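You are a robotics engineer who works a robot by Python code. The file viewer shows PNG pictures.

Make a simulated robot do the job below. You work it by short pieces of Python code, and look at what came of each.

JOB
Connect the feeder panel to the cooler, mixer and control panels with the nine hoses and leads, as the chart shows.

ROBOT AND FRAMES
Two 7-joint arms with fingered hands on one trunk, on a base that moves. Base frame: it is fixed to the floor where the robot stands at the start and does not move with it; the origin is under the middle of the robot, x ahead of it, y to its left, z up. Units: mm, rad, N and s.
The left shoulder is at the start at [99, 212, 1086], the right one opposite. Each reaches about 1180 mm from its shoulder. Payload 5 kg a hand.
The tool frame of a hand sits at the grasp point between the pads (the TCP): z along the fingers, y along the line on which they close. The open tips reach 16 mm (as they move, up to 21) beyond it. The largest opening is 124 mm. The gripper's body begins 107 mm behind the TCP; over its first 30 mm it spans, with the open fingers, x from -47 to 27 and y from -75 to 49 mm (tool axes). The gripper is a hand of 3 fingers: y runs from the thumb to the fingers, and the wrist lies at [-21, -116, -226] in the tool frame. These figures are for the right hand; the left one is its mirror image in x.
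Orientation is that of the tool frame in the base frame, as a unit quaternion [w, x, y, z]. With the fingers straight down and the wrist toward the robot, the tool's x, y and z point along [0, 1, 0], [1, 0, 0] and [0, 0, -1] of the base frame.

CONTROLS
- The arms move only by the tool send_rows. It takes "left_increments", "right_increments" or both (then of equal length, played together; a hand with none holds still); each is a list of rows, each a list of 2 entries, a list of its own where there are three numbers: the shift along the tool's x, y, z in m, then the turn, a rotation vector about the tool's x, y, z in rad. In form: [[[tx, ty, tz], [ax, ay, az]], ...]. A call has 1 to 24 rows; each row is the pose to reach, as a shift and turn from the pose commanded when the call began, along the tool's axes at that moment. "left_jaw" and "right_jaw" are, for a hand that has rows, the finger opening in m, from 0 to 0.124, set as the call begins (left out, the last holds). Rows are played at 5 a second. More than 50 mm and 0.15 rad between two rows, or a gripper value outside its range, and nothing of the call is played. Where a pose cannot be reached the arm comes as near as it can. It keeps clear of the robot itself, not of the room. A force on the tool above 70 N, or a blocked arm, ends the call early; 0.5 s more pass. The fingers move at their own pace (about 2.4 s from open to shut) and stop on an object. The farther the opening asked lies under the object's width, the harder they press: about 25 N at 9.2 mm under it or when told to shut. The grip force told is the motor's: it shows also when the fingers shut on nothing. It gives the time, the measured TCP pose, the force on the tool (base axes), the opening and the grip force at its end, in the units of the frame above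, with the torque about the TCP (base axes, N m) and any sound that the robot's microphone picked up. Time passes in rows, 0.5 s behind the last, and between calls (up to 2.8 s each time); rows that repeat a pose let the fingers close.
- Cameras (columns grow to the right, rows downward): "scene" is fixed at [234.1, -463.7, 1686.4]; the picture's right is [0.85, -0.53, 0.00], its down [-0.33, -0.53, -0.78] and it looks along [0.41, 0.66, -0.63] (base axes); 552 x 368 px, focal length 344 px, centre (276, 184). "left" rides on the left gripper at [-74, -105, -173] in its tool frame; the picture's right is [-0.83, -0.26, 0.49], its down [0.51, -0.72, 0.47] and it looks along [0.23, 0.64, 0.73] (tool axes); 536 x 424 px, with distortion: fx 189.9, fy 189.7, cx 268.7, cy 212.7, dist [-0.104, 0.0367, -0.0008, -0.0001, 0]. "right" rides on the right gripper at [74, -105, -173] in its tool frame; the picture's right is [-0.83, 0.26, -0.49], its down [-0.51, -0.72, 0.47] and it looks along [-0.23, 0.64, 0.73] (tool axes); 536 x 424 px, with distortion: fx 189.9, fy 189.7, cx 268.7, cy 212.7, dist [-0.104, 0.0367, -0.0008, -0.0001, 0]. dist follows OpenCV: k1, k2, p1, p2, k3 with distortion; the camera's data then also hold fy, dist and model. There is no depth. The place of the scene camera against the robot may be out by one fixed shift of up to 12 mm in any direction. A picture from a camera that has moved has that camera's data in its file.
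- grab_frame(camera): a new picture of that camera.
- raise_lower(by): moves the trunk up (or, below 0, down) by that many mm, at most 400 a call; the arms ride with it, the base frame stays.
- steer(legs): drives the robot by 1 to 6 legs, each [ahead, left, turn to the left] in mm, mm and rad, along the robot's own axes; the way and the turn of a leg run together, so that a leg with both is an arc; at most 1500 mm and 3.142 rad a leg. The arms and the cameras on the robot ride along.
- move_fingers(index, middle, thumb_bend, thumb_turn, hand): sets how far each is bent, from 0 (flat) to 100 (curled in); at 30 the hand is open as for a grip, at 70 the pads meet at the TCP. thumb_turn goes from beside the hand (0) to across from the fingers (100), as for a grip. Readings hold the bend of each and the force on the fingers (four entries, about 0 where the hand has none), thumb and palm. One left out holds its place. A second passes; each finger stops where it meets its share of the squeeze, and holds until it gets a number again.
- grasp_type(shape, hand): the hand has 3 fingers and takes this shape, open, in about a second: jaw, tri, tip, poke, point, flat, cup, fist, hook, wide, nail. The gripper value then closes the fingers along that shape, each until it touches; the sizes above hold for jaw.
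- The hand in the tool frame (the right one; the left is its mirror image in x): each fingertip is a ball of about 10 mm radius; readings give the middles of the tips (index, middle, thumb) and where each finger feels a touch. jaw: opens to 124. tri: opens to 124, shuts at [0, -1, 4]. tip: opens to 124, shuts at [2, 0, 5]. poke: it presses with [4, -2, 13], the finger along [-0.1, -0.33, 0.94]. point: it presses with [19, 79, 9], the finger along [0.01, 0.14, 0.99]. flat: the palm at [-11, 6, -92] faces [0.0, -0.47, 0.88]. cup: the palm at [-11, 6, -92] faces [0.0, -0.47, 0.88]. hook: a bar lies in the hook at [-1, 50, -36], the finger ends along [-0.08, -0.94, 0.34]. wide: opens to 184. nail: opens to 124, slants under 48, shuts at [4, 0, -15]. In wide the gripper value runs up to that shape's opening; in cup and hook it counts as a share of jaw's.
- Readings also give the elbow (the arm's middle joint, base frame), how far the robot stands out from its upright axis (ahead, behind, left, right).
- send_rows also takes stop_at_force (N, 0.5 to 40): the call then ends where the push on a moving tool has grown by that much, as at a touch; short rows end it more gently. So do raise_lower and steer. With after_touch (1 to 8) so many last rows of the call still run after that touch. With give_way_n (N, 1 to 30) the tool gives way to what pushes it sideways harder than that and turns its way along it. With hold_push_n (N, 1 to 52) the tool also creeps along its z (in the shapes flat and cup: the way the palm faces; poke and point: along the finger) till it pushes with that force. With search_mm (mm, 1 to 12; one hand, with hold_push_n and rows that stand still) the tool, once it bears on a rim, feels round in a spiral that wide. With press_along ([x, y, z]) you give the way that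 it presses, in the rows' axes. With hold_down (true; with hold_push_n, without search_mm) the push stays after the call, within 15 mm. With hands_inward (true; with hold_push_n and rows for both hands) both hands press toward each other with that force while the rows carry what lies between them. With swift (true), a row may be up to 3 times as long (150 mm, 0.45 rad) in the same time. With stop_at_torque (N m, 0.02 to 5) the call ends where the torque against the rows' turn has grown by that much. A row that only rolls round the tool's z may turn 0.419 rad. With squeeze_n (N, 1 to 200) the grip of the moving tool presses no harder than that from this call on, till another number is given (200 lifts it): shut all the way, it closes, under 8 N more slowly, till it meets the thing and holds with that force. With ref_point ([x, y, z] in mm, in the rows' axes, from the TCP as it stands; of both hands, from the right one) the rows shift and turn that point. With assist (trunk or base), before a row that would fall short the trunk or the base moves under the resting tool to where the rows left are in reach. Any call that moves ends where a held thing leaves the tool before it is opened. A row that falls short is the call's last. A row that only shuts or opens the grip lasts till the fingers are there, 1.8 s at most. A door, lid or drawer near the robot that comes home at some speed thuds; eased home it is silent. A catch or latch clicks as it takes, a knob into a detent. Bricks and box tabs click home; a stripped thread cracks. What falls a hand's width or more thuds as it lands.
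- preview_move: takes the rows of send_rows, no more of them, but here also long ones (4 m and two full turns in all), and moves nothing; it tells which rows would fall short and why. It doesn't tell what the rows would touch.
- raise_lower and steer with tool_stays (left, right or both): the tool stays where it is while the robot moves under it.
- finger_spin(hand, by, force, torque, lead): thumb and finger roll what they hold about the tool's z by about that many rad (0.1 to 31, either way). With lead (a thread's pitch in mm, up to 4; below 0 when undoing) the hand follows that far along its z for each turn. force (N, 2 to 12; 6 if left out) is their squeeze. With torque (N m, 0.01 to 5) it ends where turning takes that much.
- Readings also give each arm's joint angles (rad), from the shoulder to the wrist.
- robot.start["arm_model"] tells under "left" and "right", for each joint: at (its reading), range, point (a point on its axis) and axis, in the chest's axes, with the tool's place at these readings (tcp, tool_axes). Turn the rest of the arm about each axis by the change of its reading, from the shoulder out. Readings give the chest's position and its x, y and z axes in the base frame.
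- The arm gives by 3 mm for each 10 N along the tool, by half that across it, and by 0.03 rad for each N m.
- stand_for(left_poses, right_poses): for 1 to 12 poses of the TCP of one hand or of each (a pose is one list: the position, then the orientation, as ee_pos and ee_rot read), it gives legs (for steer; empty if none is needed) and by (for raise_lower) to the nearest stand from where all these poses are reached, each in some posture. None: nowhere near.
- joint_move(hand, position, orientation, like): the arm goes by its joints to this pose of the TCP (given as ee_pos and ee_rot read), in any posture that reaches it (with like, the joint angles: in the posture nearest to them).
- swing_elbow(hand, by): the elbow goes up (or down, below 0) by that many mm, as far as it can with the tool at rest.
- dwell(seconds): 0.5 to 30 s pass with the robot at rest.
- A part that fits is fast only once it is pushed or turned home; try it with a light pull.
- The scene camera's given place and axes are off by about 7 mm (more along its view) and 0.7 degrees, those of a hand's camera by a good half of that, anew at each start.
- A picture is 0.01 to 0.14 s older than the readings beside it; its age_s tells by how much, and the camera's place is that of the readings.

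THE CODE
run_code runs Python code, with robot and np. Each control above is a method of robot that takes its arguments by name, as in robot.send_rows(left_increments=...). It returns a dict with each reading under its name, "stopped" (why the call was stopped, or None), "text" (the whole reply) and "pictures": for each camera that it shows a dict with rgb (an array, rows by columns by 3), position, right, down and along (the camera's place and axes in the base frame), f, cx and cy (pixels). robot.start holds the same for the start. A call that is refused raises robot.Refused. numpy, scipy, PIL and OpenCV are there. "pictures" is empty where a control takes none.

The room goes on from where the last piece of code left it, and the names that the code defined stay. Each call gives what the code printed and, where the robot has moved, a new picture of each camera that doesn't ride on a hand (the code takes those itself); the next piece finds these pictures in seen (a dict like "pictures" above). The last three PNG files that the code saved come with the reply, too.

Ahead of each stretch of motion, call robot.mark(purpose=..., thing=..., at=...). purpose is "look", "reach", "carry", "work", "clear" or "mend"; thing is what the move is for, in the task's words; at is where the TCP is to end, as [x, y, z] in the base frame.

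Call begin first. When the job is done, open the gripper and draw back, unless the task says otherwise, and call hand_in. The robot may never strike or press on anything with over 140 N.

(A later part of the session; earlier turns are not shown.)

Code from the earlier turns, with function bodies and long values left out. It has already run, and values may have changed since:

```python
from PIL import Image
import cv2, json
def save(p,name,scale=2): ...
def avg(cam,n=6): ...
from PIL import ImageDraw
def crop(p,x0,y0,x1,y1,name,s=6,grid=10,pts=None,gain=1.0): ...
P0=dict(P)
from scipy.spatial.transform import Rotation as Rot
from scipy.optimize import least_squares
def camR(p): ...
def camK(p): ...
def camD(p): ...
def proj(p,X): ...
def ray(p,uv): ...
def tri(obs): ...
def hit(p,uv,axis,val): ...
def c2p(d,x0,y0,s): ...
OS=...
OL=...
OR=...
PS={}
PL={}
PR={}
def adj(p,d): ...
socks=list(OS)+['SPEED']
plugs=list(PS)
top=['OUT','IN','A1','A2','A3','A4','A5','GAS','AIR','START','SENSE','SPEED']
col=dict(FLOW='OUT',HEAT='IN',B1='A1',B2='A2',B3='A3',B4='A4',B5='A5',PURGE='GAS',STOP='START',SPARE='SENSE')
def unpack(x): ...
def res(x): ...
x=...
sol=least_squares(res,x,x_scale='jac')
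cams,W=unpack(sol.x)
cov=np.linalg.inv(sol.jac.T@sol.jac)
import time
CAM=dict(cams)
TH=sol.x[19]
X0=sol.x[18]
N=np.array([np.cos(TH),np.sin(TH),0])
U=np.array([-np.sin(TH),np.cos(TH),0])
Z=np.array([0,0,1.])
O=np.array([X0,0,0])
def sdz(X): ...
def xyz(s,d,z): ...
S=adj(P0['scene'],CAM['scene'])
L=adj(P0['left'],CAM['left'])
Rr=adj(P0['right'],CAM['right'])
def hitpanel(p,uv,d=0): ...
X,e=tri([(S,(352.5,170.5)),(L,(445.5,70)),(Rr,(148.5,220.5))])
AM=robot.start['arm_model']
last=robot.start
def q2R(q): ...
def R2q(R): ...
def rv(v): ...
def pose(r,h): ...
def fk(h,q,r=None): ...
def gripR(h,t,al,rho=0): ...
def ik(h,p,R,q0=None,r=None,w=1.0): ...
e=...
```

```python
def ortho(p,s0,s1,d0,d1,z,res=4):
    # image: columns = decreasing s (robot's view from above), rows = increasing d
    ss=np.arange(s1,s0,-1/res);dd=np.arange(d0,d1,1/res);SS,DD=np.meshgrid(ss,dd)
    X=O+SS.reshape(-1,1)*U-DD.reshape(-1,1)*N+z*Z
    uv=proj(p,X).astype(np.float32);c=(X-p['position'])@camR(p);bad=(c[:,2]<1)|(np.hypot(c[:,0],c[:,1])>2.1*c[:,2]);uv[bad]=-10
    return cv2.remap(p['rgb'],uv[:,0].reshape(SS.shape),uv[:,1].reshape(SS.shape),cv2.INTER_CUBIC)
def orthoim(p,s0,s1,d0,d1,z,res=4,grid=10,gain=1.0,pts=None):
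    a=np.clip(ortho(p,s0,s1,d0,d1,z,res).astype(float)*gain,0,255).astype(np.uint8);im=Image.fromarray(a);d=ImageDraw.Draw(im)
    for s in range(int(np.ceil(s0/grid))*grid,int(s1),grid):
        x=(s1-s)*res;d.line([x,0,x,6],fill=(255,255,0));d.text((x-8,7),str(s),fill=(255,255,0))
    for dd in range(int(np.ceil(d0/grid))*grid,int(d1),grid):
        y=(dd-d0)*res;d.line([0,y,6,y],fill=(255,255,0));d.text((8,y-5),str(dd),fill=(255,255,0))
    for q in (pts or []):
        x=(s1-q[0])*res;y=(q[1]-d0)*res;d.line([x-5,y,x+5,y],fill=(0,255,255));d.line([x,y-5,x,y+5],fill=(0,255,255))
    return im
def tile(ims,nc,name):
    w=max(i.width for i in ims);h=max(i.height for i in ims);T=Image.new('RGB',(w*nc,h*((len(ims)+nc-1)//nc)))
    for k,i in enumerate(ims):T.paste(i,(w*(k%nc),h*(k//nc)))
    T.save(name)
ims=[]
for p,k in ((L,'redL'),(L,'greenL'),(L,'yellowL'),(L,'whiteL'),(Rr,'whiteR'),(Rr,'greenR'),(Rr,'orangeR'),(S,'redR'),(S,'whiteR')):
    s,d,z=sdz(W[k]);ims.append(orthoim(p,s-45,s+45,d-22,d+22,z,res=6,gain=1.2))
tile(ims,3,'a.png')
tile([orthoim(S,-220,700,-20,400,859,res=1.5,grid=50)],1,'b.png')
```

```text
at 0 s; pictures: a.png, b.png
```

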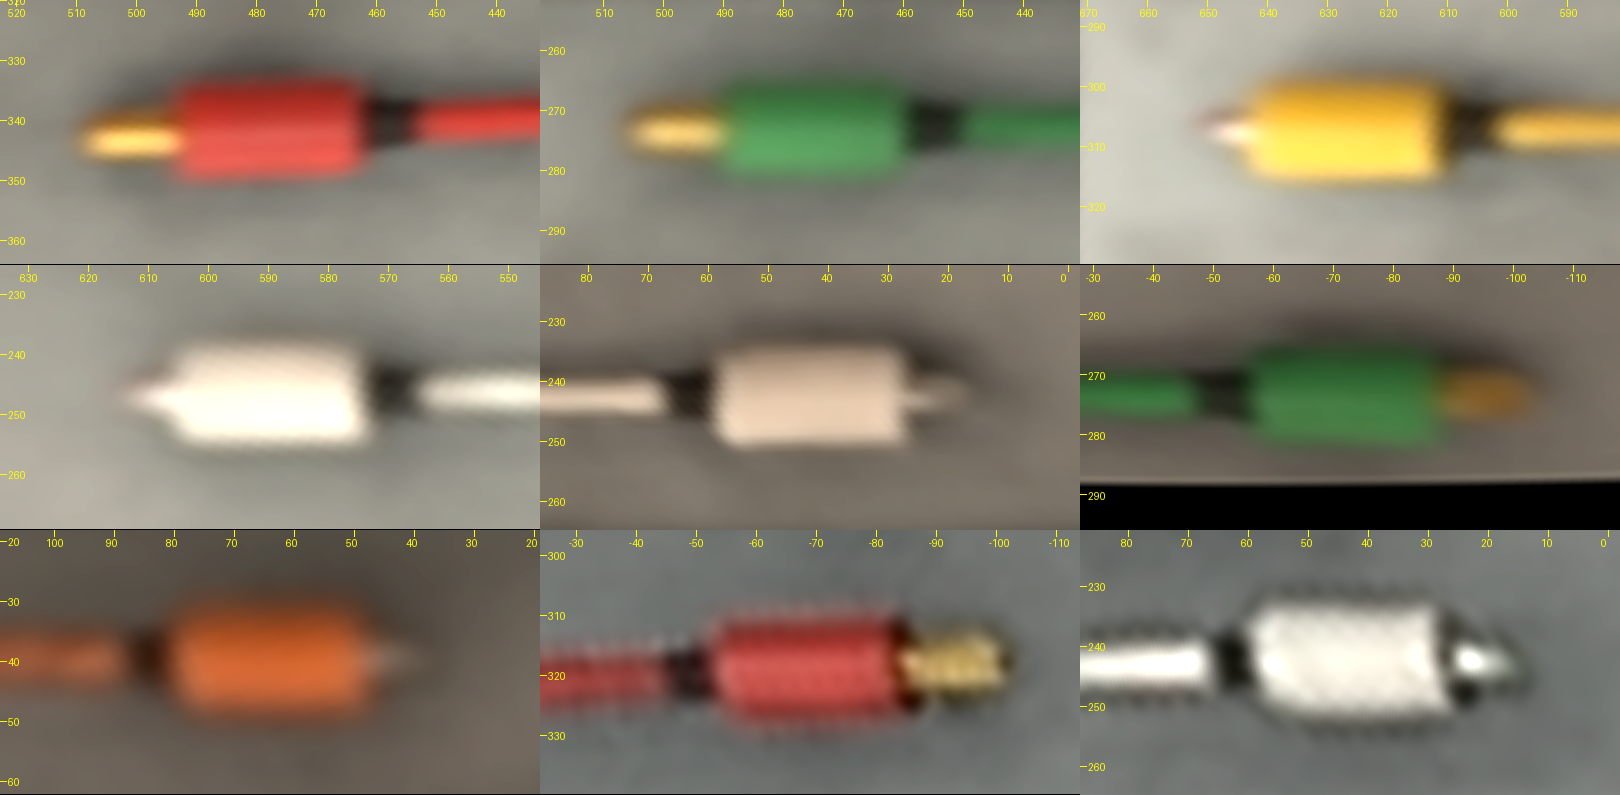

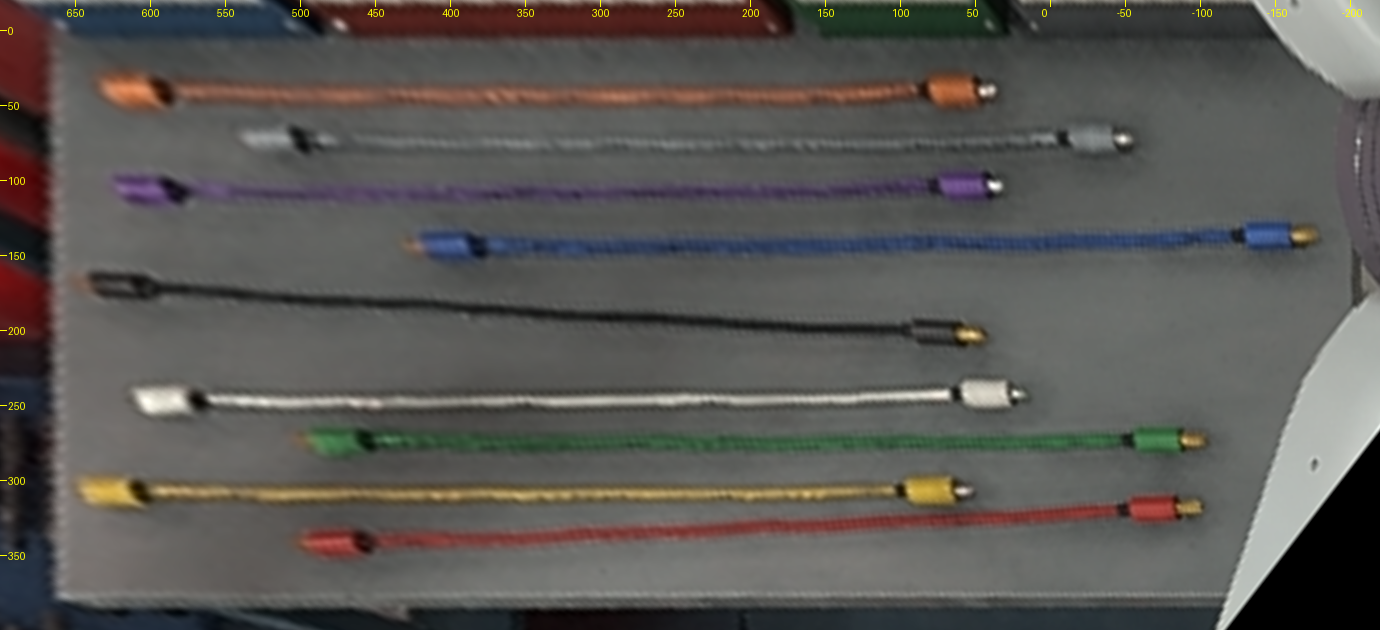

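```python
CAB=dict(blue=('OUT','B2'),red=('IN','B1'),white=('FLOW','A2'),green=('B4','GAS'),black=('B3','AIR'),orange=('A4','START'),purple=('A3','SENSE'),grey=('B5','SPEED'),yellow=('A5','STOP'))
def shifted(r,dx,dy,dth,dz=0):
    Rz=rv([0,0,dth]);return {'chest axes':(Rz@np.array(r['chest axes']).T).T,'chest position':Rz@np.array(r['chest position'])+[dx,dy,dz]}
tests=[('left',W[k],gripR('left',U,35),k) for k in ('orangeL','blueL','yellowL','redL')]+[('right',W[k],gripR('right',-U,35),k) for k in ('orangeR','blueR','yellowR','redR')]
tests+=[('left',W[k]-20*N,gripR('left',N,35),k) for k in ('OUT','B5')]+[('right',W[k]-20*N,gripR('right',N,35),k) for k in ('B1','A2','SPEED')]
t0=time.time()
for st in [(0,0,0,0),(0,0,0,150),(-100,0,0,0),(-100,100,0.1,0),(-130,150,0.1,0),(-160,150,0.1,0),(-100,100,0.1,100)]:
    r=shifted(last,*st);out=[]
    for h,p,R,k in tests:
        q,e,mg=ik(h,p,R,r=r);out.append(f'{k}:{mg:.2f}'+('!' if e>1 else ''))
    print(st,' '.join(out))
print(time.time()-t0)
lp=[list(p)+R2q(R) for h,p,R,k in tests if h=='left'];rp=[list(p)+R2q(R) for h,p,R,k in tests if h=='right']
print(robot.stand_for(left_poses=lp,right_poses=rp)['text'])
def toolview(p,h,r,x=0,res=3,y0=-200,y1=120,z0=-280,z1=40):
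    pp,R=pose(r,h);ys=np.arange(y0,y1,1/res);zs=np.arange(z0,z1,1/res);YY,ZZ=np.meshgrid(ys,zs)
    X=pp+np.c_[np.full(YY.size,x),YY.ravel(),ZZ.ravel()]@R.T;uv=proj(p,X).astype(np.float32)
    im=Image.fromarray(cv2.remap(p['rgb'],uv[:,0].reshape(YY.shape),uv[:,1].reshape(YY.shape),cv2.INTER_CUBIC));d=ImageDraw.Draw(im)
    for y in range(y0,y1,20): d.line([(y-y0)*res,0,(y-y0)*res,im.height],fill=(255,255,0) if y==0 else (90,90,0));d.text(((y-y0)*res+2,2),str(y),fill=(255,255,0))
    for z in range(z0,z1,20): d.line([0,(z-z0)*res,im.width,(z-z0)*res],fill=(255,255,0) if z==0 else (90,90,0));d.text((2,(z-z0)*res+2),str(z),fill=(255,255,0))
    for t in r[h+'_fingertips']: d.ellipse([(t[1]-10-y0)*res,(t[2]-10-z0)*res,(t[1]+10-y0)*res,(t[2]+10-z0)*res],outline=(0,255,255))
    return im
toolview(S,'left',last,x=-5).save('a.png')
```

```text
(0, 0, 0, 0) orangeL:0.56 blueL:0.19 yellowL:0.00! redL:0.00! orangeR:0.29 blueR:0.24 yellowR:0.20 redR:0.00! OUT:0.66 B5:0.52 B1:0.29 A2:0.39 SPEED:0.70
(0, 0, 0, 150) orangeL:0.64 blueL:0.27 yellowL:0.10 redL:0.00! orangeR:0.31 blueR:0.27 yellowR:0.20 redR:0.09 OUT:0.75 B5:0.55 B1:0.29 A2:0.40 SPEED:0.68
(-100, 0, 0, 0) orangeL:0.65 blueL:0.30 yellowL:0.18 redL:0.00! orangeR:0.35 blueR:0.33 yellowR:0.23 redR:0.20 OUT:0.62 B5:0.81 B1:0.22 A2:0.32 SPEED:0.80
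(-100, 100, 0.1, 0) orangeL:0.51 blueL:0.26 yellowL:0.09 redL:0.00! orangeR:0.34 blueR:0.35 yellowR:0.18 redR:0.05 OUT:0.71 B5:0.85 B1:0.55 A2:0.64 SPEED:0.76
(-130, 150, 0.1, 0) orangeL:0.48 blueL:0.28 yellowL:0.12 redL:0.06 orangeR:0.38 blueR:0.43 yellowR:0.17 redR:0.10 OUT:0.74 B5:0.89 B1:0.62 A2:0.70 SPEED:0.71
(-160, 150, 0.1, 0) orangeL:0.51 blueL:0.30 yellowL:0.19 redL:0.13 orangeR:0.41 blueR:0.46 yellowR:0.18 redR:0.17 OUT:0.72 B5:0.84 B1:0.59 A2:0.67 SPEED:0.69
(-100, 100, 0.1, 100) orangeL:0.59 blueL:0.30 yellowL:0.14 redL:0.03 orangeR:0.38 blueR:0.42 yellowR:0.19 redR:0.10 OUT:0.80 B5:0.86 B1:0.56 A2:0.65 SPEED:0.86
51.2262282371521
legs: [[0.0, 75.0, 0.0], [0.0, 0.0, 0.262]]
by: 200.0
at 0 s; pictures: scene, a.png
```

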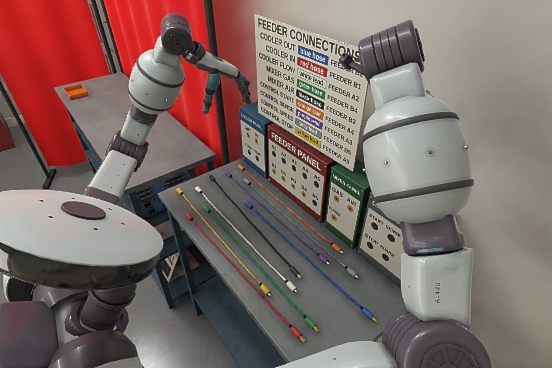

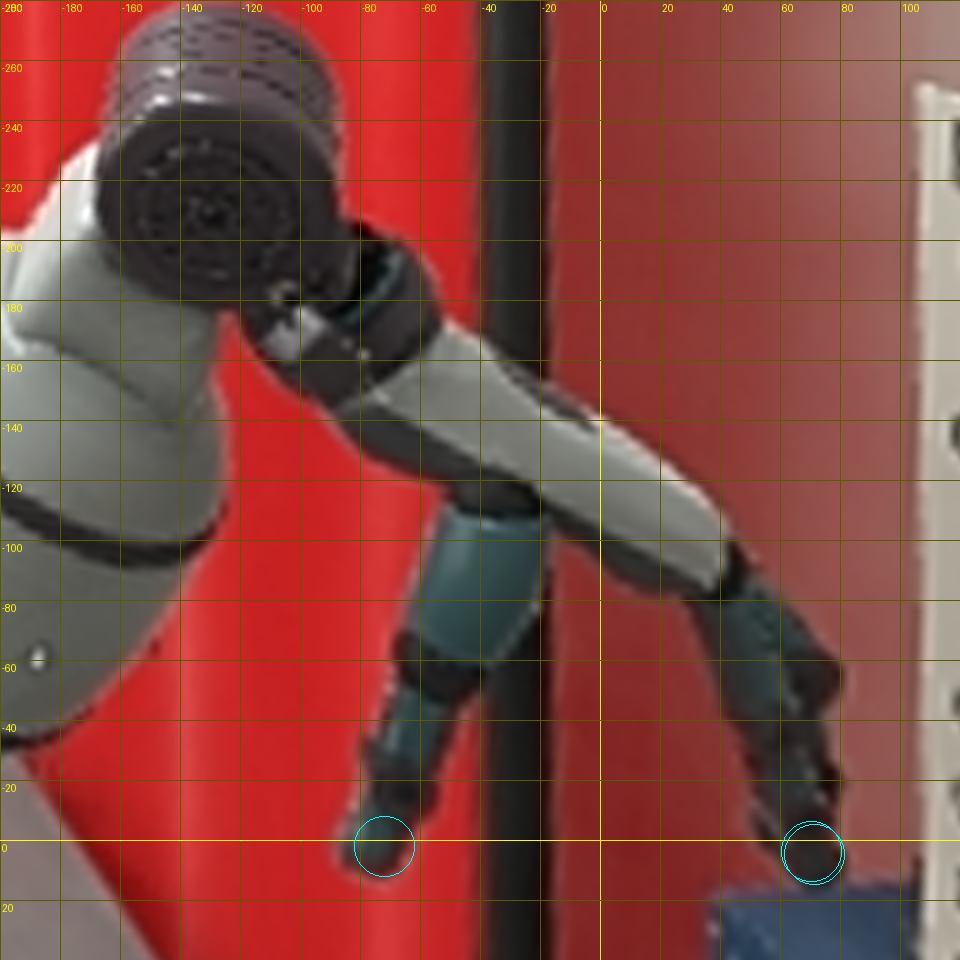

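```python
VIEWS=[]
def upd(r):
    global last
    last=r;return r
def st(r=None,hs=('left','right')):
    r=r or last
    print('t',r['t'],'stopped:',r['stopped'])
    for h in hs:
        p,R=pose(r,h)
        print(h,'sdz',sdz(p).round(1),'F(s,d,z)',np.round([np.dot(r[h+'_wrist_force'],v) for v in (U,-N,Z)],1),'gap',r[h+'_finger_gap'],'grip',r[h+'_grasp_force'],'tips',r[h+'_fingertips'],'ff',r[h+'_finger forces'],'bend',r[h+'_bend'],'q',r[h+'_joint angles'])
def shot(cam,n=3,tag=''):
    p=avg(cam,n);p['cam']=cam;p['tag']=tag;p['read']={k:v for k,v in last.items() if k not in('pictures','text','arm_model')};VIEWS.append(p);return p
def cal(p): return adj(p,CAM[p['cam']])
for c in P0: P0[c]['cam']=c;P0[c]['tag']='start'
robot.mark(purpose='reach',thing='stand in front of the feeder panel',at=[415,675,1204])
r=upd(robot.steer(legs=[[-153,128,0.105]]))
print(r['text'])
V1={c:shot(c,4,'stand') for c in ('scene','left','right')}
save(V1['left'],'a.png');save(V1['right'],'b.png')
```

```text
t: 2.2
left_ee_pos: [414.3, 674.9, 1205.2]
left_ee_rot: [0.001, 0.669, 0.743, -0.001]
left_wrist_force: [-0.2, -0.2, -0.4]
left_wrist_torque: [-0.05, -0.04, 0.0]
left_finger_gap: 123.7
left_grasp_force: 0.0
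left_shape: jaw
left_bend: [30.0, 30.0, 30.0, 97.0]
left_finger forces: [0.1, 0.0, 0.0, 0.0, 0.0, 0.0]
left_fingertips: [[-8.5, 70.6, 3.9], [16.2, 71.4, 4.8], [0.0, -72.0, 2.1]]
left_joint angles: [1.904, 1.127, -0.297, 1.833, 1.295, -2.011, 0.403]
left_elbow: [86.6, 789.2, 1056.9]
right_ee_pos: [623.0, 131.4, 1290.3]
right_ee_rot: [0.0, 0.669, 0.743, 0.0]
right_wrist_force: [-0.3, 0.4, 0.0]
right_wrist_torque: [-0.01, -0.03, -0.01]
right_finger_gap: 123.9
right_grasp_force: 0.1
right_shape: jaw
right_bend: [30.0, 30.0, 30.0, 97.0]
right_finger forces: [0.0, 0.1, 0.0, 0.0, 0.0, 0.1]
right_fingertips: [[9.3, 71.3, 4.3], [-15.9, 71.8, 4.8], [0.3, -72.1, 1.4]]
right_joint angles: [2.409, 0.41, -0.876, 1.511, 1.094, -2.011, 0.852]
right_elbow: [410.9, -202.0, 1203.1]
trunk travel left (down, up): [-275.0, 288.0]
robot x, y, heading: [-162.4, 115.2, 0.104]
stands out: [875.0, 298.0, 731.0, 472.0]
chest position: [-77.8, 127.3, 1097.6]
chest axes: [[0.8034, 0.0843, -0.5895], [-0.1048, 0.9945, -0.0007], [0.5862, 0.0623, 0.8078]]
at 2 s; pictures: scene, a.png, b.png
```

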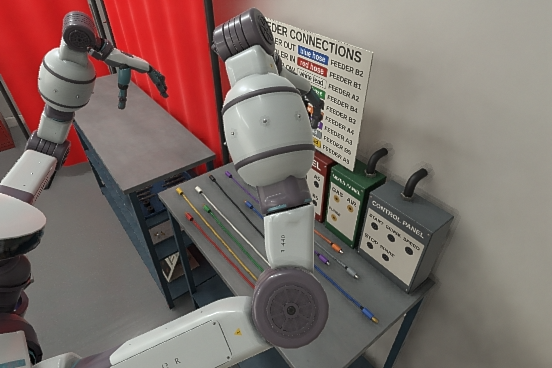

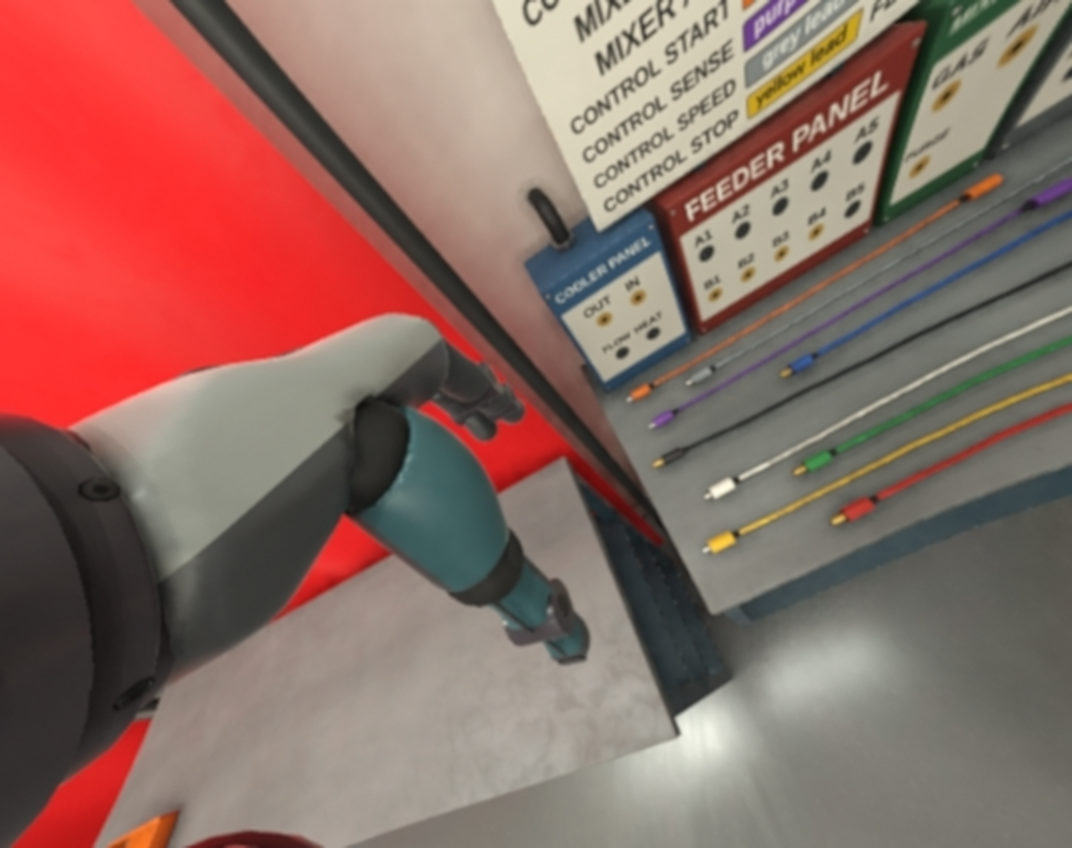

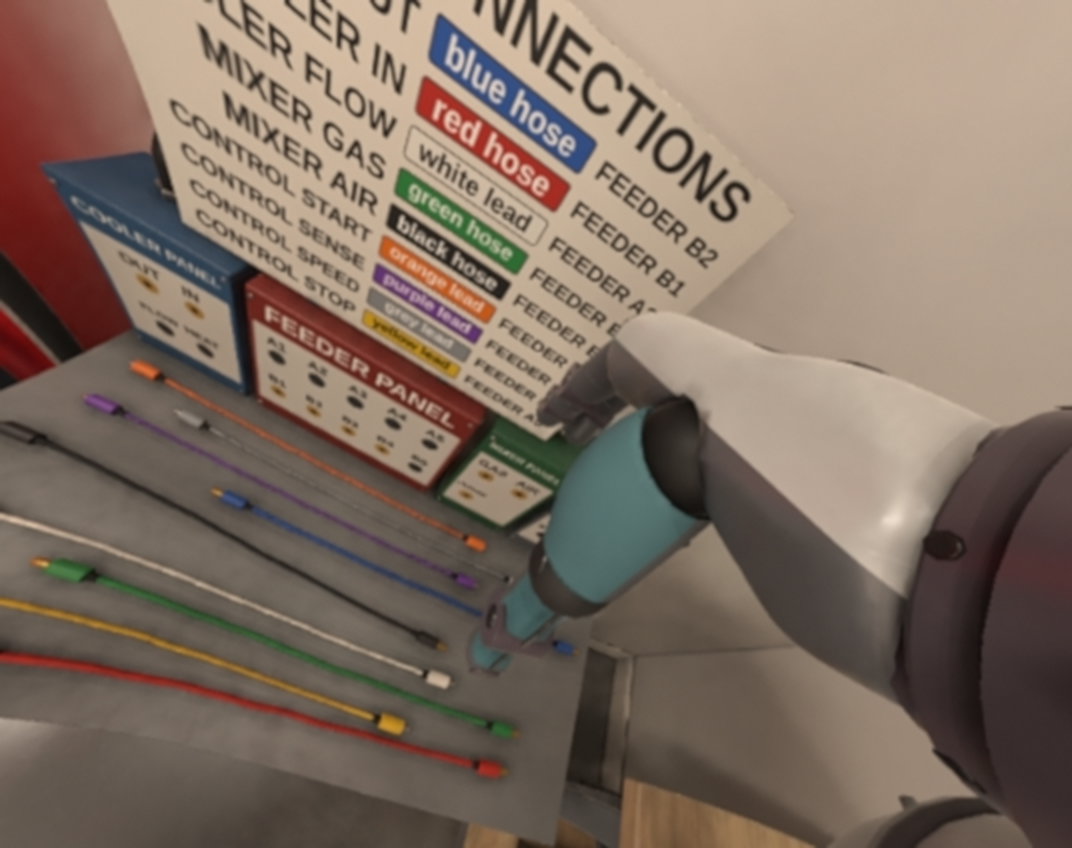

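```python
def panelortho(p,s0,s1,z0,z1,d=0,res=4):
    ss=np.arange(s1,s0,-1/res);zz=np.arange(z1,z0,-1/res);SS,ZZ=np.meshgrid(ss,zz)
    X=O+SS.reshape(-1,1)*U-d*N+ZZ.reshape(-1,1)*Z
    uv=proj(p,X).astype(np.float32);c=(X-p['position'])@camR(p);bad=(c[:,2]<1)|(np.hypot(c[:,0],c[:,1])>2.1*c[:,2]);uv[bad]=-10
    return cv2.remap(p['rgb'],uv[:,0].reshape(SS.shape),uv[:,1].reshape(SS.shape),cv2.INTER_CUBIC),SS,ZZ
def panelim(p,s0,s1,z0,z1,d=0,res=2,grid=20,gain=1.0,pts=None):
    a,_,_=panelortho(p,s0,s1,z0,z1,d,res);im=Image.fromarray(np.clip(a*float(gain),0,255).astype(np.uint8));dr=ImageDraw.Draw(im)
    for s in range(int(np.ceil(s0/grid))*grid,int(s1),grid):
        x=(s1-s)*res;dr.line([x,0,x,6],fill=(255,255,0));dr.text((x-8,7),str(s),fill=(255,255,0))
    for z in range(int(np.ceil(z0/grid))*grid,int(z1),grid):
        y=(z1-z)*res;dr.line([0,y,6,y],fill=(255,255,0));dr.text((8,y-5),str(z),fill=(255,255,0))
    for q in (pts or []):
        x=(s1-q[0])*res;y=(z1-q[1])*res;dr.line([x-5,y,x+5,y],fill=(0,255,255));dr.line([x,y-5,x,y+5],fill=(0,255,255))
    return im
def findsock(p,k):
    q=cal(p);s,d,z=sdz(W[k]);uv=proj(q,W[k])[0];c=(W[k]-q['position'])@camR(q)
    if c[2]<20 or np.hypot(c[0],c[1])>1.7*c[2] or not(8<uv[0]<q['rgb'].shape[1]-8 and 8<uv[1]<q['rgb'].shape[0]-8): return None
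    a,SS,ZZ=panelortho(q,s-28,s+28,z-28,z+28,0,2);b=a[...,2].astype(float)
    cs,cz=s,z
    for it in range(6):
        rr=np.hypot(SS-cs,ZZ-cz);ring=(rr>17)&(rr<22)&(ZZ-cz<8)
        bg=np.median(b[ring]);w=np.clip(1-b/bg,0,1);m=rr<15.5
        w2=np.clip((w-.15)/.25,0,1)*m
        if w2.sum()<50: return None
        cs,cz=(w2*SS).sum()/w2.sum(),(w2*ZZ).sum()/w2.sum()
    area=w2.sum()/4;sd=np.std(b[ring])/bg
    if sd>.09 or not 300<area<640 or np.hypot(cs-s,cz-z)>8: return None
    return proj(q,xyz(cs,0,cz))[0],cs-s,cz-z,area
COL=dict(orange=(215,105,50),purple=(105,60,135),blue=(55,85,150),green=(55,125,65),yellow=(215,170,50),red=(180,55,45),white=(225,220,205),grey=(140,143,140),black=(45,45,42))
tile([panelim(cal(p),-190,660,850,1060,res=1.8,grid=50,pts=[sdz(W[k])[[0,2]] for k in socks]) for p in V1.values()],1,'a.png')
ALL=list(P0.values())+list(V1.values())
for p in ALL:
    p['socks']={};o=[]
    for k in socks:
        f=findsock(p,k)
        if f: p['socks'][k]=f[0];o.append(f'{k}({f[1]:.1f},{f[2]:.1f},{f[3]:.0f})')
    print(p['cam'],p['tag'],' '.join(o))
```

```text
scene start OUT(0.2,-0.4,414) IN(0.1,-0.5,390) FLOW(-0.6,0.2,458) HEAT(-0.6,0.0,482) A1(-0.3,-0.4,469) A2(-0.5,-0.5,470) A3(-0.0,-0.5,437) A4(-0.3,-0.4,454) A5(-0.2,-0.4,463) B1(-0.2,0.3,419) B2(-0.5,0.1,416) B3(0.1,0.1,409) B4(-1.1,0.2,429) B5(0.1,-0.1,450) GAS(-0.3,-0.5,439) AIR(-0.1,-0.3,446) PURGE(-0.5,0.1,472) START(0.3,-0.3,464) SENSE(0.3,-0.4,463) STOP(-0.1,0.1,440) SPARE(0.2,-0.1,451)
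left start IN(-0.3,-1.2,418) FLOW(0.3,-1.5,440) HEAT(-0.4,-1.3,459) A1(-0.1,-1.0,444) A2(-0.3,-0.9,449) A3(-0.0,-0.7,447) A4(-0.7,-0.7,456) A5(-0.2,-0.6,447) B1(-0.3,-1.1,395) B2(-0.3,-0.9,416) B3(-0.2,-0.9,405) B4(-0.7,-0.8,398) B5(-0.2,-0.7,451) GAS(-0.2,-0.6,436) AIR(-0.1,-0.2,425) PURGE(-0.3,-0.6,419) START(0.4,-0.1,456) STOP(0.2,-0.4,448) SPARE(0.6,-0.3,451)
right start A4(-0.6,-0.0,456) A5(0.0,-0.5,452) B3(-0.7,1.0,369) B4(-1.1,0.6,368) B5(-0.6,0.5,462) GAS(-0.0,-1.0,419) AIR(-0.1,-1.0,426) PURGE(-0.2,-1.0,401) START(-0.9,-1.5,459) SENSE(-0.9,-1.5,458) STOP(-0.5,-2.4,456) SPARE(-0.9,-2.2,502) SPEED(-1.2,-2.1,462)
scene stand A5(-0.2,-0.4,461) GAS(-0.3,-0.4,437) AIR(-0.2,-0.3,448) PURGE(-0.6,0.1,464) START(0.3,-0.3,463) SENSE(0.4,-0.4,463) STOP(-0.1,0.1,441) SPARE(0.2,-0.0,449) SPEED(1.1,-0.4,460)
left stand OUT(3.4,-1.6,416) IN(2.8,-1.7,422) FLOW(3.6,-2.2,452) HEAT(2.8,-2.0,449) A1(2.8,-1.7,447) A2(3.0,-1.7,452) A3(3.2,-1.7,449) A4(2.6,-1.8,459) A5(3.1,-1.9,455) B1(2.9,-2.1,406) B2(3.1,-2.2,418) B3(3.3,-2.2,414) B4(2.4,-2.1,411) B5(3.2,-2.3,446) GAS(3.1,-2.0,454) AIR(3.1,-1.8,450) PURGE(2.9,-2.3,437)
right stand OUT(-2.8,1.6,425) IN(-2.6,1.4,405) FLOW(-3.2,1.8,449) HEAT(-3.0,1.8,464) A1(-2.2,1.1,446) A2(-1.8,1.2,450) A3(-1.3,0.9,448) A4(-2.1,0.7,467) A5(-1.6,0.8,439) B1(-2.3,1.4,406) B2(-1.8,1.3,406) B3(-1.7,1.0,387) B4(-2.1,0.7,403) B5(-1.6,0.3,443) GAS(-2.1,0.5,408) AIR(-2.5,0.2,433) PURGE(-1.8,-0.0,389)
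at 2 s; pictures: a.png
```

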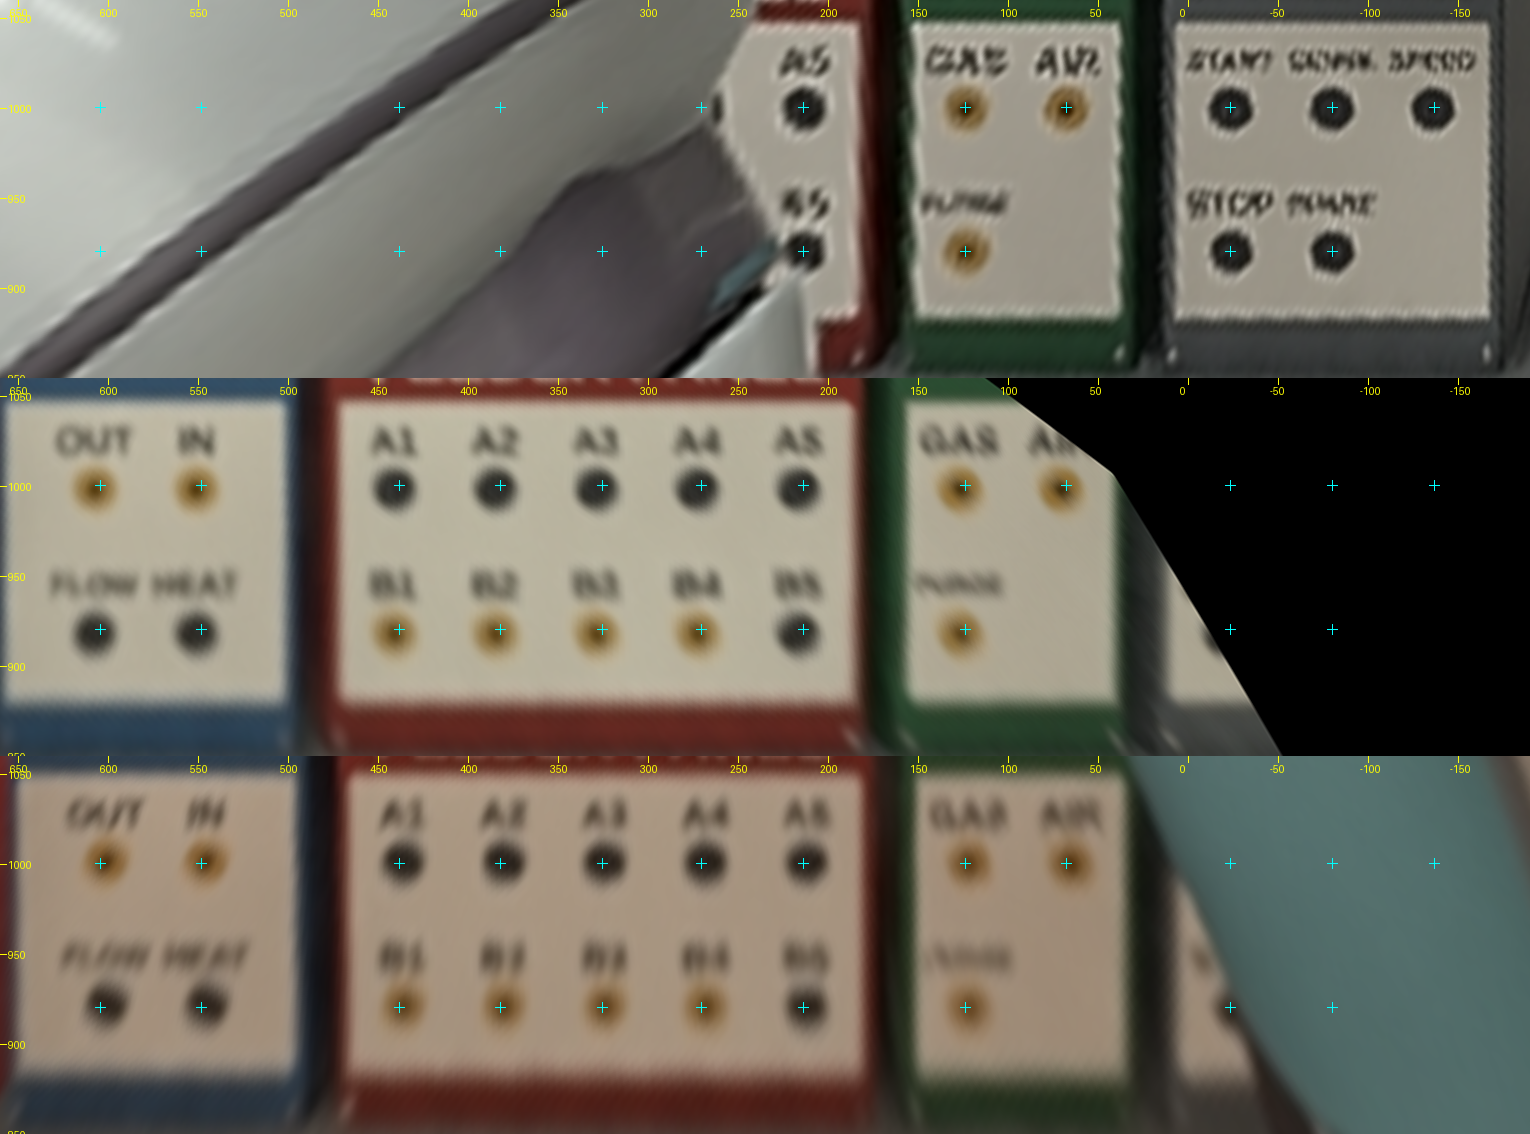

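```python
def findplug(p,k,X=None):
    q=cal(p);X=W[k] if X is None else X;s,d,z=sdz(X);uv=proj(q,X)[0];c=(X-q['position'])@camR(q)
    if c[2]<20 or np.hypot(c[0],c[1])>1.7*c[2] or not(12<uv[0]<q['rgb'].shape[1]-12 and 10<uv[1]<q['rgb'].shape[0]-10): return None
    a=ortho(q,s-35,s+35,d-25,d+25,z,2).astype(float);ss=np.arange(s+35,s-35,-.5);dd=np.arange(d-25,d+25,.5);SS,DD=np.meshgrid(ss[:a.shape[1]],dd[:a.shape[0]])
    bg=np.median(a.reshape(-1,3),0);core=(abs(SS-s)<8)&(abs(DD-d)<4);fg=np.median(a[core],0)
    name=k[:-1]
    if name in('white','grey','black'): f=lambda v:v.mean(-1,keepdims=True)
    else: f=lambda v:v-v.mean(-1,keepdims=True)
    dv=f(fg)-f(bg)
    if np.linalg.norm(dv)<18 or name in('grey','black'): return None
    w=((f(a)-f(bg))@dv)/(dv@dv);m=(w>.5).astype(np.uint8)
    m=cv2.morphologyEx(m,cv2.MORPH_OPEN,cv2.getStructuringElement(cv2.MORPH_ELLIPSE,(23,23)))
    if m.sum()<800 or m.sum()>4200: return None
    cs,cd=SS[m>0].mean(),DD[m>0].mean()
    if np.hypot(cs-s,cd-d)>8: return None
    return proj(q,xyz(cs,cd,z))[0],cs-s,cd-d,m.sum()/4
plugs=[k for k in PS if not k.endswith('c')]
def detect(p,dop=True,pr=True):
    p['socks']={};p['plugs']={};o=[]
    for k in socks:
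        f=findsock(p,k) if k not in USED else None
        if f: p['socks'][k]=f[0];o.append(f'{k}({f[1]:.1f},{f[2]:.1f})')
    if dop:
      for k in plugs:
        f=findplug(p,k) if k not in MOVED else None
        if f: p['plugs'][k]=f[0];o.append(f'{k}({f[1]:.1f},{f[2]:.1f},{f[3]:.0f})')
    if pr: print(p['cam'],p['tag'],' '.join(o))
USED=set();MOVED=set()
for p in ALL: detect(p,pr=False)
for c,Od in (('scene',PS),('left',PL),('right',PR)):
    for k in Od:
        if k[:-1] in('grey','black'): P0[c]['plugs'][k]=Od[k]
ALL=[p for p in ALL if p is not V1['scene']];P0['scene']['socks']['SPEED']=V1['scene']['socks']['SPEED']
XB=np.r_[np.concatenate([CAM[c] for c in('scene','left','right')]),X0,TH,1000.1,920.2,859.2,[sdz(W[k])[0] for k in top],np.concatenate([W[k][:2] for k in plugs])]
EXTRA=[]
def BA(views,pr=True):
    global XB,CAM,TH,X0,N,U,O,W
    nb=len(XB)
    def un(x):
        cams={c:x[6*i:6*i+6] for i,c in enumerate(['scene','left','right'])};x0,th,zt,zb,zp=x[18:23]
        u=np.array([-np.sin(th),np.cos(th),0]);s=dict(zip(top,x[23:35]))
        Wn={k:np.array([x0,0,zt if k in top else zb])+u*s[col.get(k,k)] for k in socks}
        for k,v in zip(plugs,x[35:nb].reshape(-1,2)): Wn[k]=np.r_[v,zp]
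        return cams,Wn
    pre=[]
    for p in views:
        ks=list(p['socks'])+list(p['plugs']);uv=np.array(list(p['socks'].values())+list(p['plugs'].values()))
        w=np.array([1/.2]*len(p['socks'])+[1/.5]*len(p['plugs']))[:,None];pre.append((ks,uv,w))
    def vres(i,cams,Wn,dv):
        p=views[i];ks,uv,w=pre[i];sc=0.01 if p['cam']=='scene' else 1
        q=adj(p,cams[p['cam']]+sc*dv*np.array([.4,.4,.4,.001,.001,.001]))
        return np.r_[((proj(q,[Wn[k] for k in ks])-uv)*w).ravel(),dv]
    def gres(x,cams,Wn):
        r=[]
        for c in cams:
            sp,sr=(np.array([5,5,7.]),.007) if c=='scene' else (np.array([2.3,2.3,3.]),.005)
            r+= [cams[c][:3]/sp,cams[c][3:]/sr]
        r.append([x[20]-x[21]-80]);r.append((x[35:nb]-XB[35:nb])/50)
        for f in EXTRA: r.append(np.atleast_1d(f(x,Wn,cams)))
        return np.concatenate(r)
    x=XB.copy();dvs=[p.get('dv',np.zeros(6)) for p in views]
    for it in range(4):
        cams,Wn=un(x);r0=[vres(i,cams,Wn,dvs[i]) for i in range(len(views))]+[gres(x,cams,Wn)];off=np.r_[0,np.cumsum([len(a) for a in r0])];r=np.concatenate(r0)
        J=np.zeros((len(r),nb+6*len(views)))
        for j in range(nb):
            e=1e-5;x2=x.copy();x2[j]+=e;c2,W2=un(x2)
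            for i in range(len(views)):
                if j<18 and views[i]['cam']!=['scene','left','right'][j//6]: continue
                if j>=35 and plugs[(j-35)//2] not in views[i]['plugs']: continue
                J[off[i]:off[i+1],j]=(vres(i,c2,W2,dvs[i])-r0[i])/e
            J[off[-2]:,j]=(gres(x2,c2,W2)-r0[-1])/e
        for i in range(len(views)):
            for j in range(6):
                d2=dvs[i].copy();d2[j]+=1e-3;J[off[i]:off[i+1],nb+6*i+j]=(vres(i,cams,Wn,d2)-r0[i])/1e-3
        wt=1/np.sqrt(1+(r/2.5)**2)
        dx=np.linalg.lstsq(J*wt[:,None],-r*wt,rcond=None)[0];x=x+dx[:nb];dvs=[dvs[i]+dx[nb+6*i:nb+6*i+6] for i in range(len(views))]
    for p,dv in zip(views,dvs): p['dv']=dv
    XB=x;CAM,Wn=un(x);W.update({k:v for k,v in Wn.items() if k not in MOVED});X0,TH=x[18:20]
    N=np.array([np.cos(TH),np.sin(TH),0]);U=np.array([-np.sin(TH),np.cos(TH),0]);O=np.array([X0,0,0])
    sd=np.sqrt(np.diag(np.linalg.inv((J*wt[:,None]).T@(J*wt[:,None]))))
    if pr:
        print('chi2',r@r,len(r),'plane',x[18:23],'th %.4f'%TH,'sd',sd[18:23],'s',x[23:35],'sd',sd[23:35:4])
        for c in CAM: print(c,CAM[c][:3],np.degrees(CAM[c][3:]))
        print('dv',[round(float(np.abs(d).max()),1) for d in dvs])
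t0=time.time();BA(ALL);print(time.time()-t0)
for p in ALL: detect(dict(p))
for k in plugs: print(k,sdz(W[k]),end='; ')
```

```text
chi2 48.011769022241374 373 plane [814.03   0.1  998.47 918.18 857.91] th 0.1046 sd [2.15 0.   2.23 2.34 2.44] s [ 605.34  548.95  438.67  382.24  325.83  269.69  213.31  123.05   66.63  -24.9   -81.2  -137.76] sd [2.18 1.92 1.86]
scene [-5.38 -2.52  1.03] [ 0.21 -0.25  0.11]
left [ 1.03  2.52 -0.55] [-0.35  0.39  0.26]
right [ 2.24 -1.73  1.86] [0.36 0.2  0.15]
dv [0.0, 1.2, 1.2, 0.9, 1.0]
0.8111228942871094
scene start OUT(0.2,-0.1) IN(0.4,-0.2) FLOW(-0.3,0.3) HEAT(0.0,0.1) A1(-0.2,-0.2) A2(-0.5,-0.2) A3(-0.2,-0.2) A4(0.1,-0.1) A5(-0.3,-0.1) B1(0.2,0.5) B2(-0.3,0.3) B3(0.2,0.2) B4(-0.4,0.4) B5(0.2,0.1) GAS(-0.2,-0.1) AIR(0.1,-0.0) PURGE(-0.3,0.3) START(0.1,-0.0) SENSE(-0.1,-0.0) STOP(-0.2,0.3) SPARE(-0.1,0.2) orangeL(0.4,0.6,508) purpleL(-0.2,0.5,516) whiteL(1.8,-0.3,406) yellowL(0.1,0.4,445) greenL(1.2,0.9,395) redL(0.3,0.5,472) blueL(-0.4,0.2,443) orangeR(0.9,0.3,497) purpleR(0.5,0.5,474) whiteR(0.9,-0.4,408) yellowR(0.2,-0.0,416) greenR(0.1,0.2,422) redR(-0.1,-0.0,465) blueR(0.3,0.3,443)
left start IN(-1.1,0.5) FLOW(-1.2,0.8) HEAT(-1.3,0.8) A1(-0.8,0.6) A2(-0.9,0.6) A3(-0.8,0.8) A4(-0.8,0.7) A5(-0.8,0.7) B1(-1.0,0.9) B2(-0.9,1.0) B3(-1.0,0.9) B4(-0.8,0.9) B5(-0.8,0.9) GAS(-0.7,0.6) AIR(-0.7,0.9) PURGE(-0.9,0.9) START(-0.7,0.9) STOP(-0.7,0.9) SPARE(-0.7,0.8) orangeL(-1.4,-1.0,460) purpleL(-1.1,-0.8,402) whiteL(-0.7,-0.5,340) yellowL(-0.6,-0.9,405) greenL(-1.1,-0.7,374) redL(-0.6,-0.9,456) blueL(-0.8,-0.8,419) orangeR(-1.4,-0.9,470) purpleR(-2.0,-0.5,428)
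right start A4(1.9,-1.5) A5(1.6,-1.5) B3(2.2,-1.8) B4(1.9,-1.6) B5(1.4,-1.2) GAS(1.3,-1.4) AIR(1.4,-0.9) PURGE(1.4,-1.8) START(0.6,-0.7) SENSE(0.6,-0.3) STOP(1.1,-1.8) SPARE(0.7,-1.1) SPEED(0.4,-0.5) orangeR(1.3,-0.2,425) purpleR(1.6,-0.3,424) whiteR(0.8,0.6,337) greenR(0.6,0.2,360) blueR(0.5,-0.1,406)
left stand OUT(1.2,0.1) IN(1.0,-0.1) FLOW(1.3,-0.2) HEAT(1.0,-0.1) A1(1.0,-0.1) A2(1.2,-0.2) A3(1.2,-0.2) A4(1.2,-0.3) A5(1.2,-0.4) B1(1.2,-0.2) B2(1.2,-0.4) B3(1.3,-0.4) B4(1.1,-0.4) B5(1.3,-0.6) GAS(1.2,-0.6) AIR(1.2,-0.5) PURGE(1.0,-0.7) orangeL(0.7,0.7,494) purpleL(1.1,1.0,467) whiteL(0.6,0.2,412) yellowL(0.8,0.8,428) greenL(0.9,0.9,400) redL(0.9,1.1,448) blueL(0.6,0.9,429) orangeR(1.8,1.4,523)
right stand OUT(-1.4,0.1) IN(-1.2,-0.0) FLOW(-1.4,-0.2) HEAT(-1.2,0.1) A1(-1.3,0.0) A2(-1.1,0.2) A3(-0.8,0.2) A4(-1.0,0.1) A5(-0.9,0.3) B1(-1.1,0.1) B2(-0.8,0.1) B3(-1.1,0.1) B4(-0.8,-0.0) B5(-0.7,-0.2) GAS(-1.0,0.2) AIR(-1.0,0.2) PURGE(-0.6,-0.3) orangeL(-0.8,-0.5,446) purpleL(-0.8,-0.5,452) greenL(-0.6,-0.7,405) blueL(-0.4,-0.5,426) orangeR(-0.7,-0.3,466) purpleR(-0.5,-0.1,424) whiteR(-1.6,-0.4,412) yellowR(-1.1,-0.1,386) greenR(-0.8,0.1,400) redR(-0.7,0.1,425) blueR(-0.4,0.2,438)
orangeL [612.44  40.78 857.91]; greyL [519.02  73.73 857.91]; purpleL [605.35 107.13 857.91]; blackL [623.06 170.42 857.91]; whiteL [592.06 248.45 857.91]; yellowL [628.75 308.66 857.91]; greenL [475.74 274.49 857.91]; redL [479.6  343.01 857.91]; blueL [400.63 144.13 857.91]; orangeR [ 63.34  40.57 857.91]; purpleR [ 56.54 103.92 857.91]; greyR [-30.03  73.22 857.91]; blackR [ 76.16 201.88 857.91]; whiteR [ 42.08 243.82 857.91]; yellowR [ 79.52 308.08 857.91]; greenR [-72.41 273.91 857.91]; redR [-70.19 320.29 857.91]; blueR [-145.67  136.97  857.91];
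at 2 s; pictures: none, as the robot has not moved
```

```python
robot.mark(purpose='reach',thing='grey lead plugs',at=list(W['greyL'].round(1)))
upd(robot.grasp_type(shape='tip',hand='left'));upd(robot.grasp_type(shape='tip',hand='right'));st()
ps=shot('scene');pl=shot('left');pr=shot('right')
toolview(cal(ps),'left',last,x=0).save('a.png')
crop(pr,215,140,400,345,'b.png',s=4,gain=1.3)
def slerp(R0,R1,t): return rv(Rot.from_matrix(R1@R0.T).as_rotvec()*t)@R0
def ang(R0,R1): return np.linalg.norm(Rot.from_matrix(R1@R0.T).as_rotvec())
def incs(h,poses,r=None):
    p0,R0=pose(r or last,h)
    return [[[float(v) for v in R0.T@(p-p0)/1000],[float(v) for v in Rot.from_matrix(R0.T@R).as_rotvec()]] for p,R in poses]
for h,k,t in (('left','greyL',U),('right','greyR',-U)):
    R=gripR(h,t,35)
    print(robot.preview_move(**{h+'_increments':incs(h,[(W[k]+60*Z,R),(W[k],R)])})['text'])
```

```text
t 4.3 stopped: None
left sdz [ 711.8  325.8 1205.3] F(s,d,z) [-0.2 -0.3 -0.2] gap 116.0 grip 0.0 tips [[-0.9, 71.4, 3.6], [12.9, -3.4, -56.7], [0.0, -72.0, 2.1]] ff [0.0, 0.1, 0.0, 0.1, 0.1, 0.0] bend [31.0, 93.0, 30.0, 97.0] q [1.904, 1.126, -0.297, 1.833, 1.295, -2.011, 0.403]
right sdz [ 148.8  175.  1290.5] F(s,d,z) [-0.4  0.1  0.1] gap 116.4 grip 0.0 tips [[-0.1, 70.8, 2.9], [-14.1, -2.8, -53.8], [0.3, -72.1, 1.4]] ff [0.1, 0.1, 0.1, 0.1, 0.1, 0.0] bend [31.0, 92.0, 30.0, 97.0] q [2.409, 0.41, -0.876, 1.511, 1.094, -2.011, 0.852]
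every row is in reach
left fingertips at the last pose, as now bent (base frame): [[757.0, 517.0, 855.0], [685.0, 486.0, 912.0], [615.0, 502.0, 856.0]]
every row is in reach
right fingertips at the last pose, as now bent (base frame): [[814.0, -31.0, 854.0], [737.0, -16.0, 910.0], [672.0, -45.0, 855.0]]
at 12 s; pictures: scene, a.png, b.png
```

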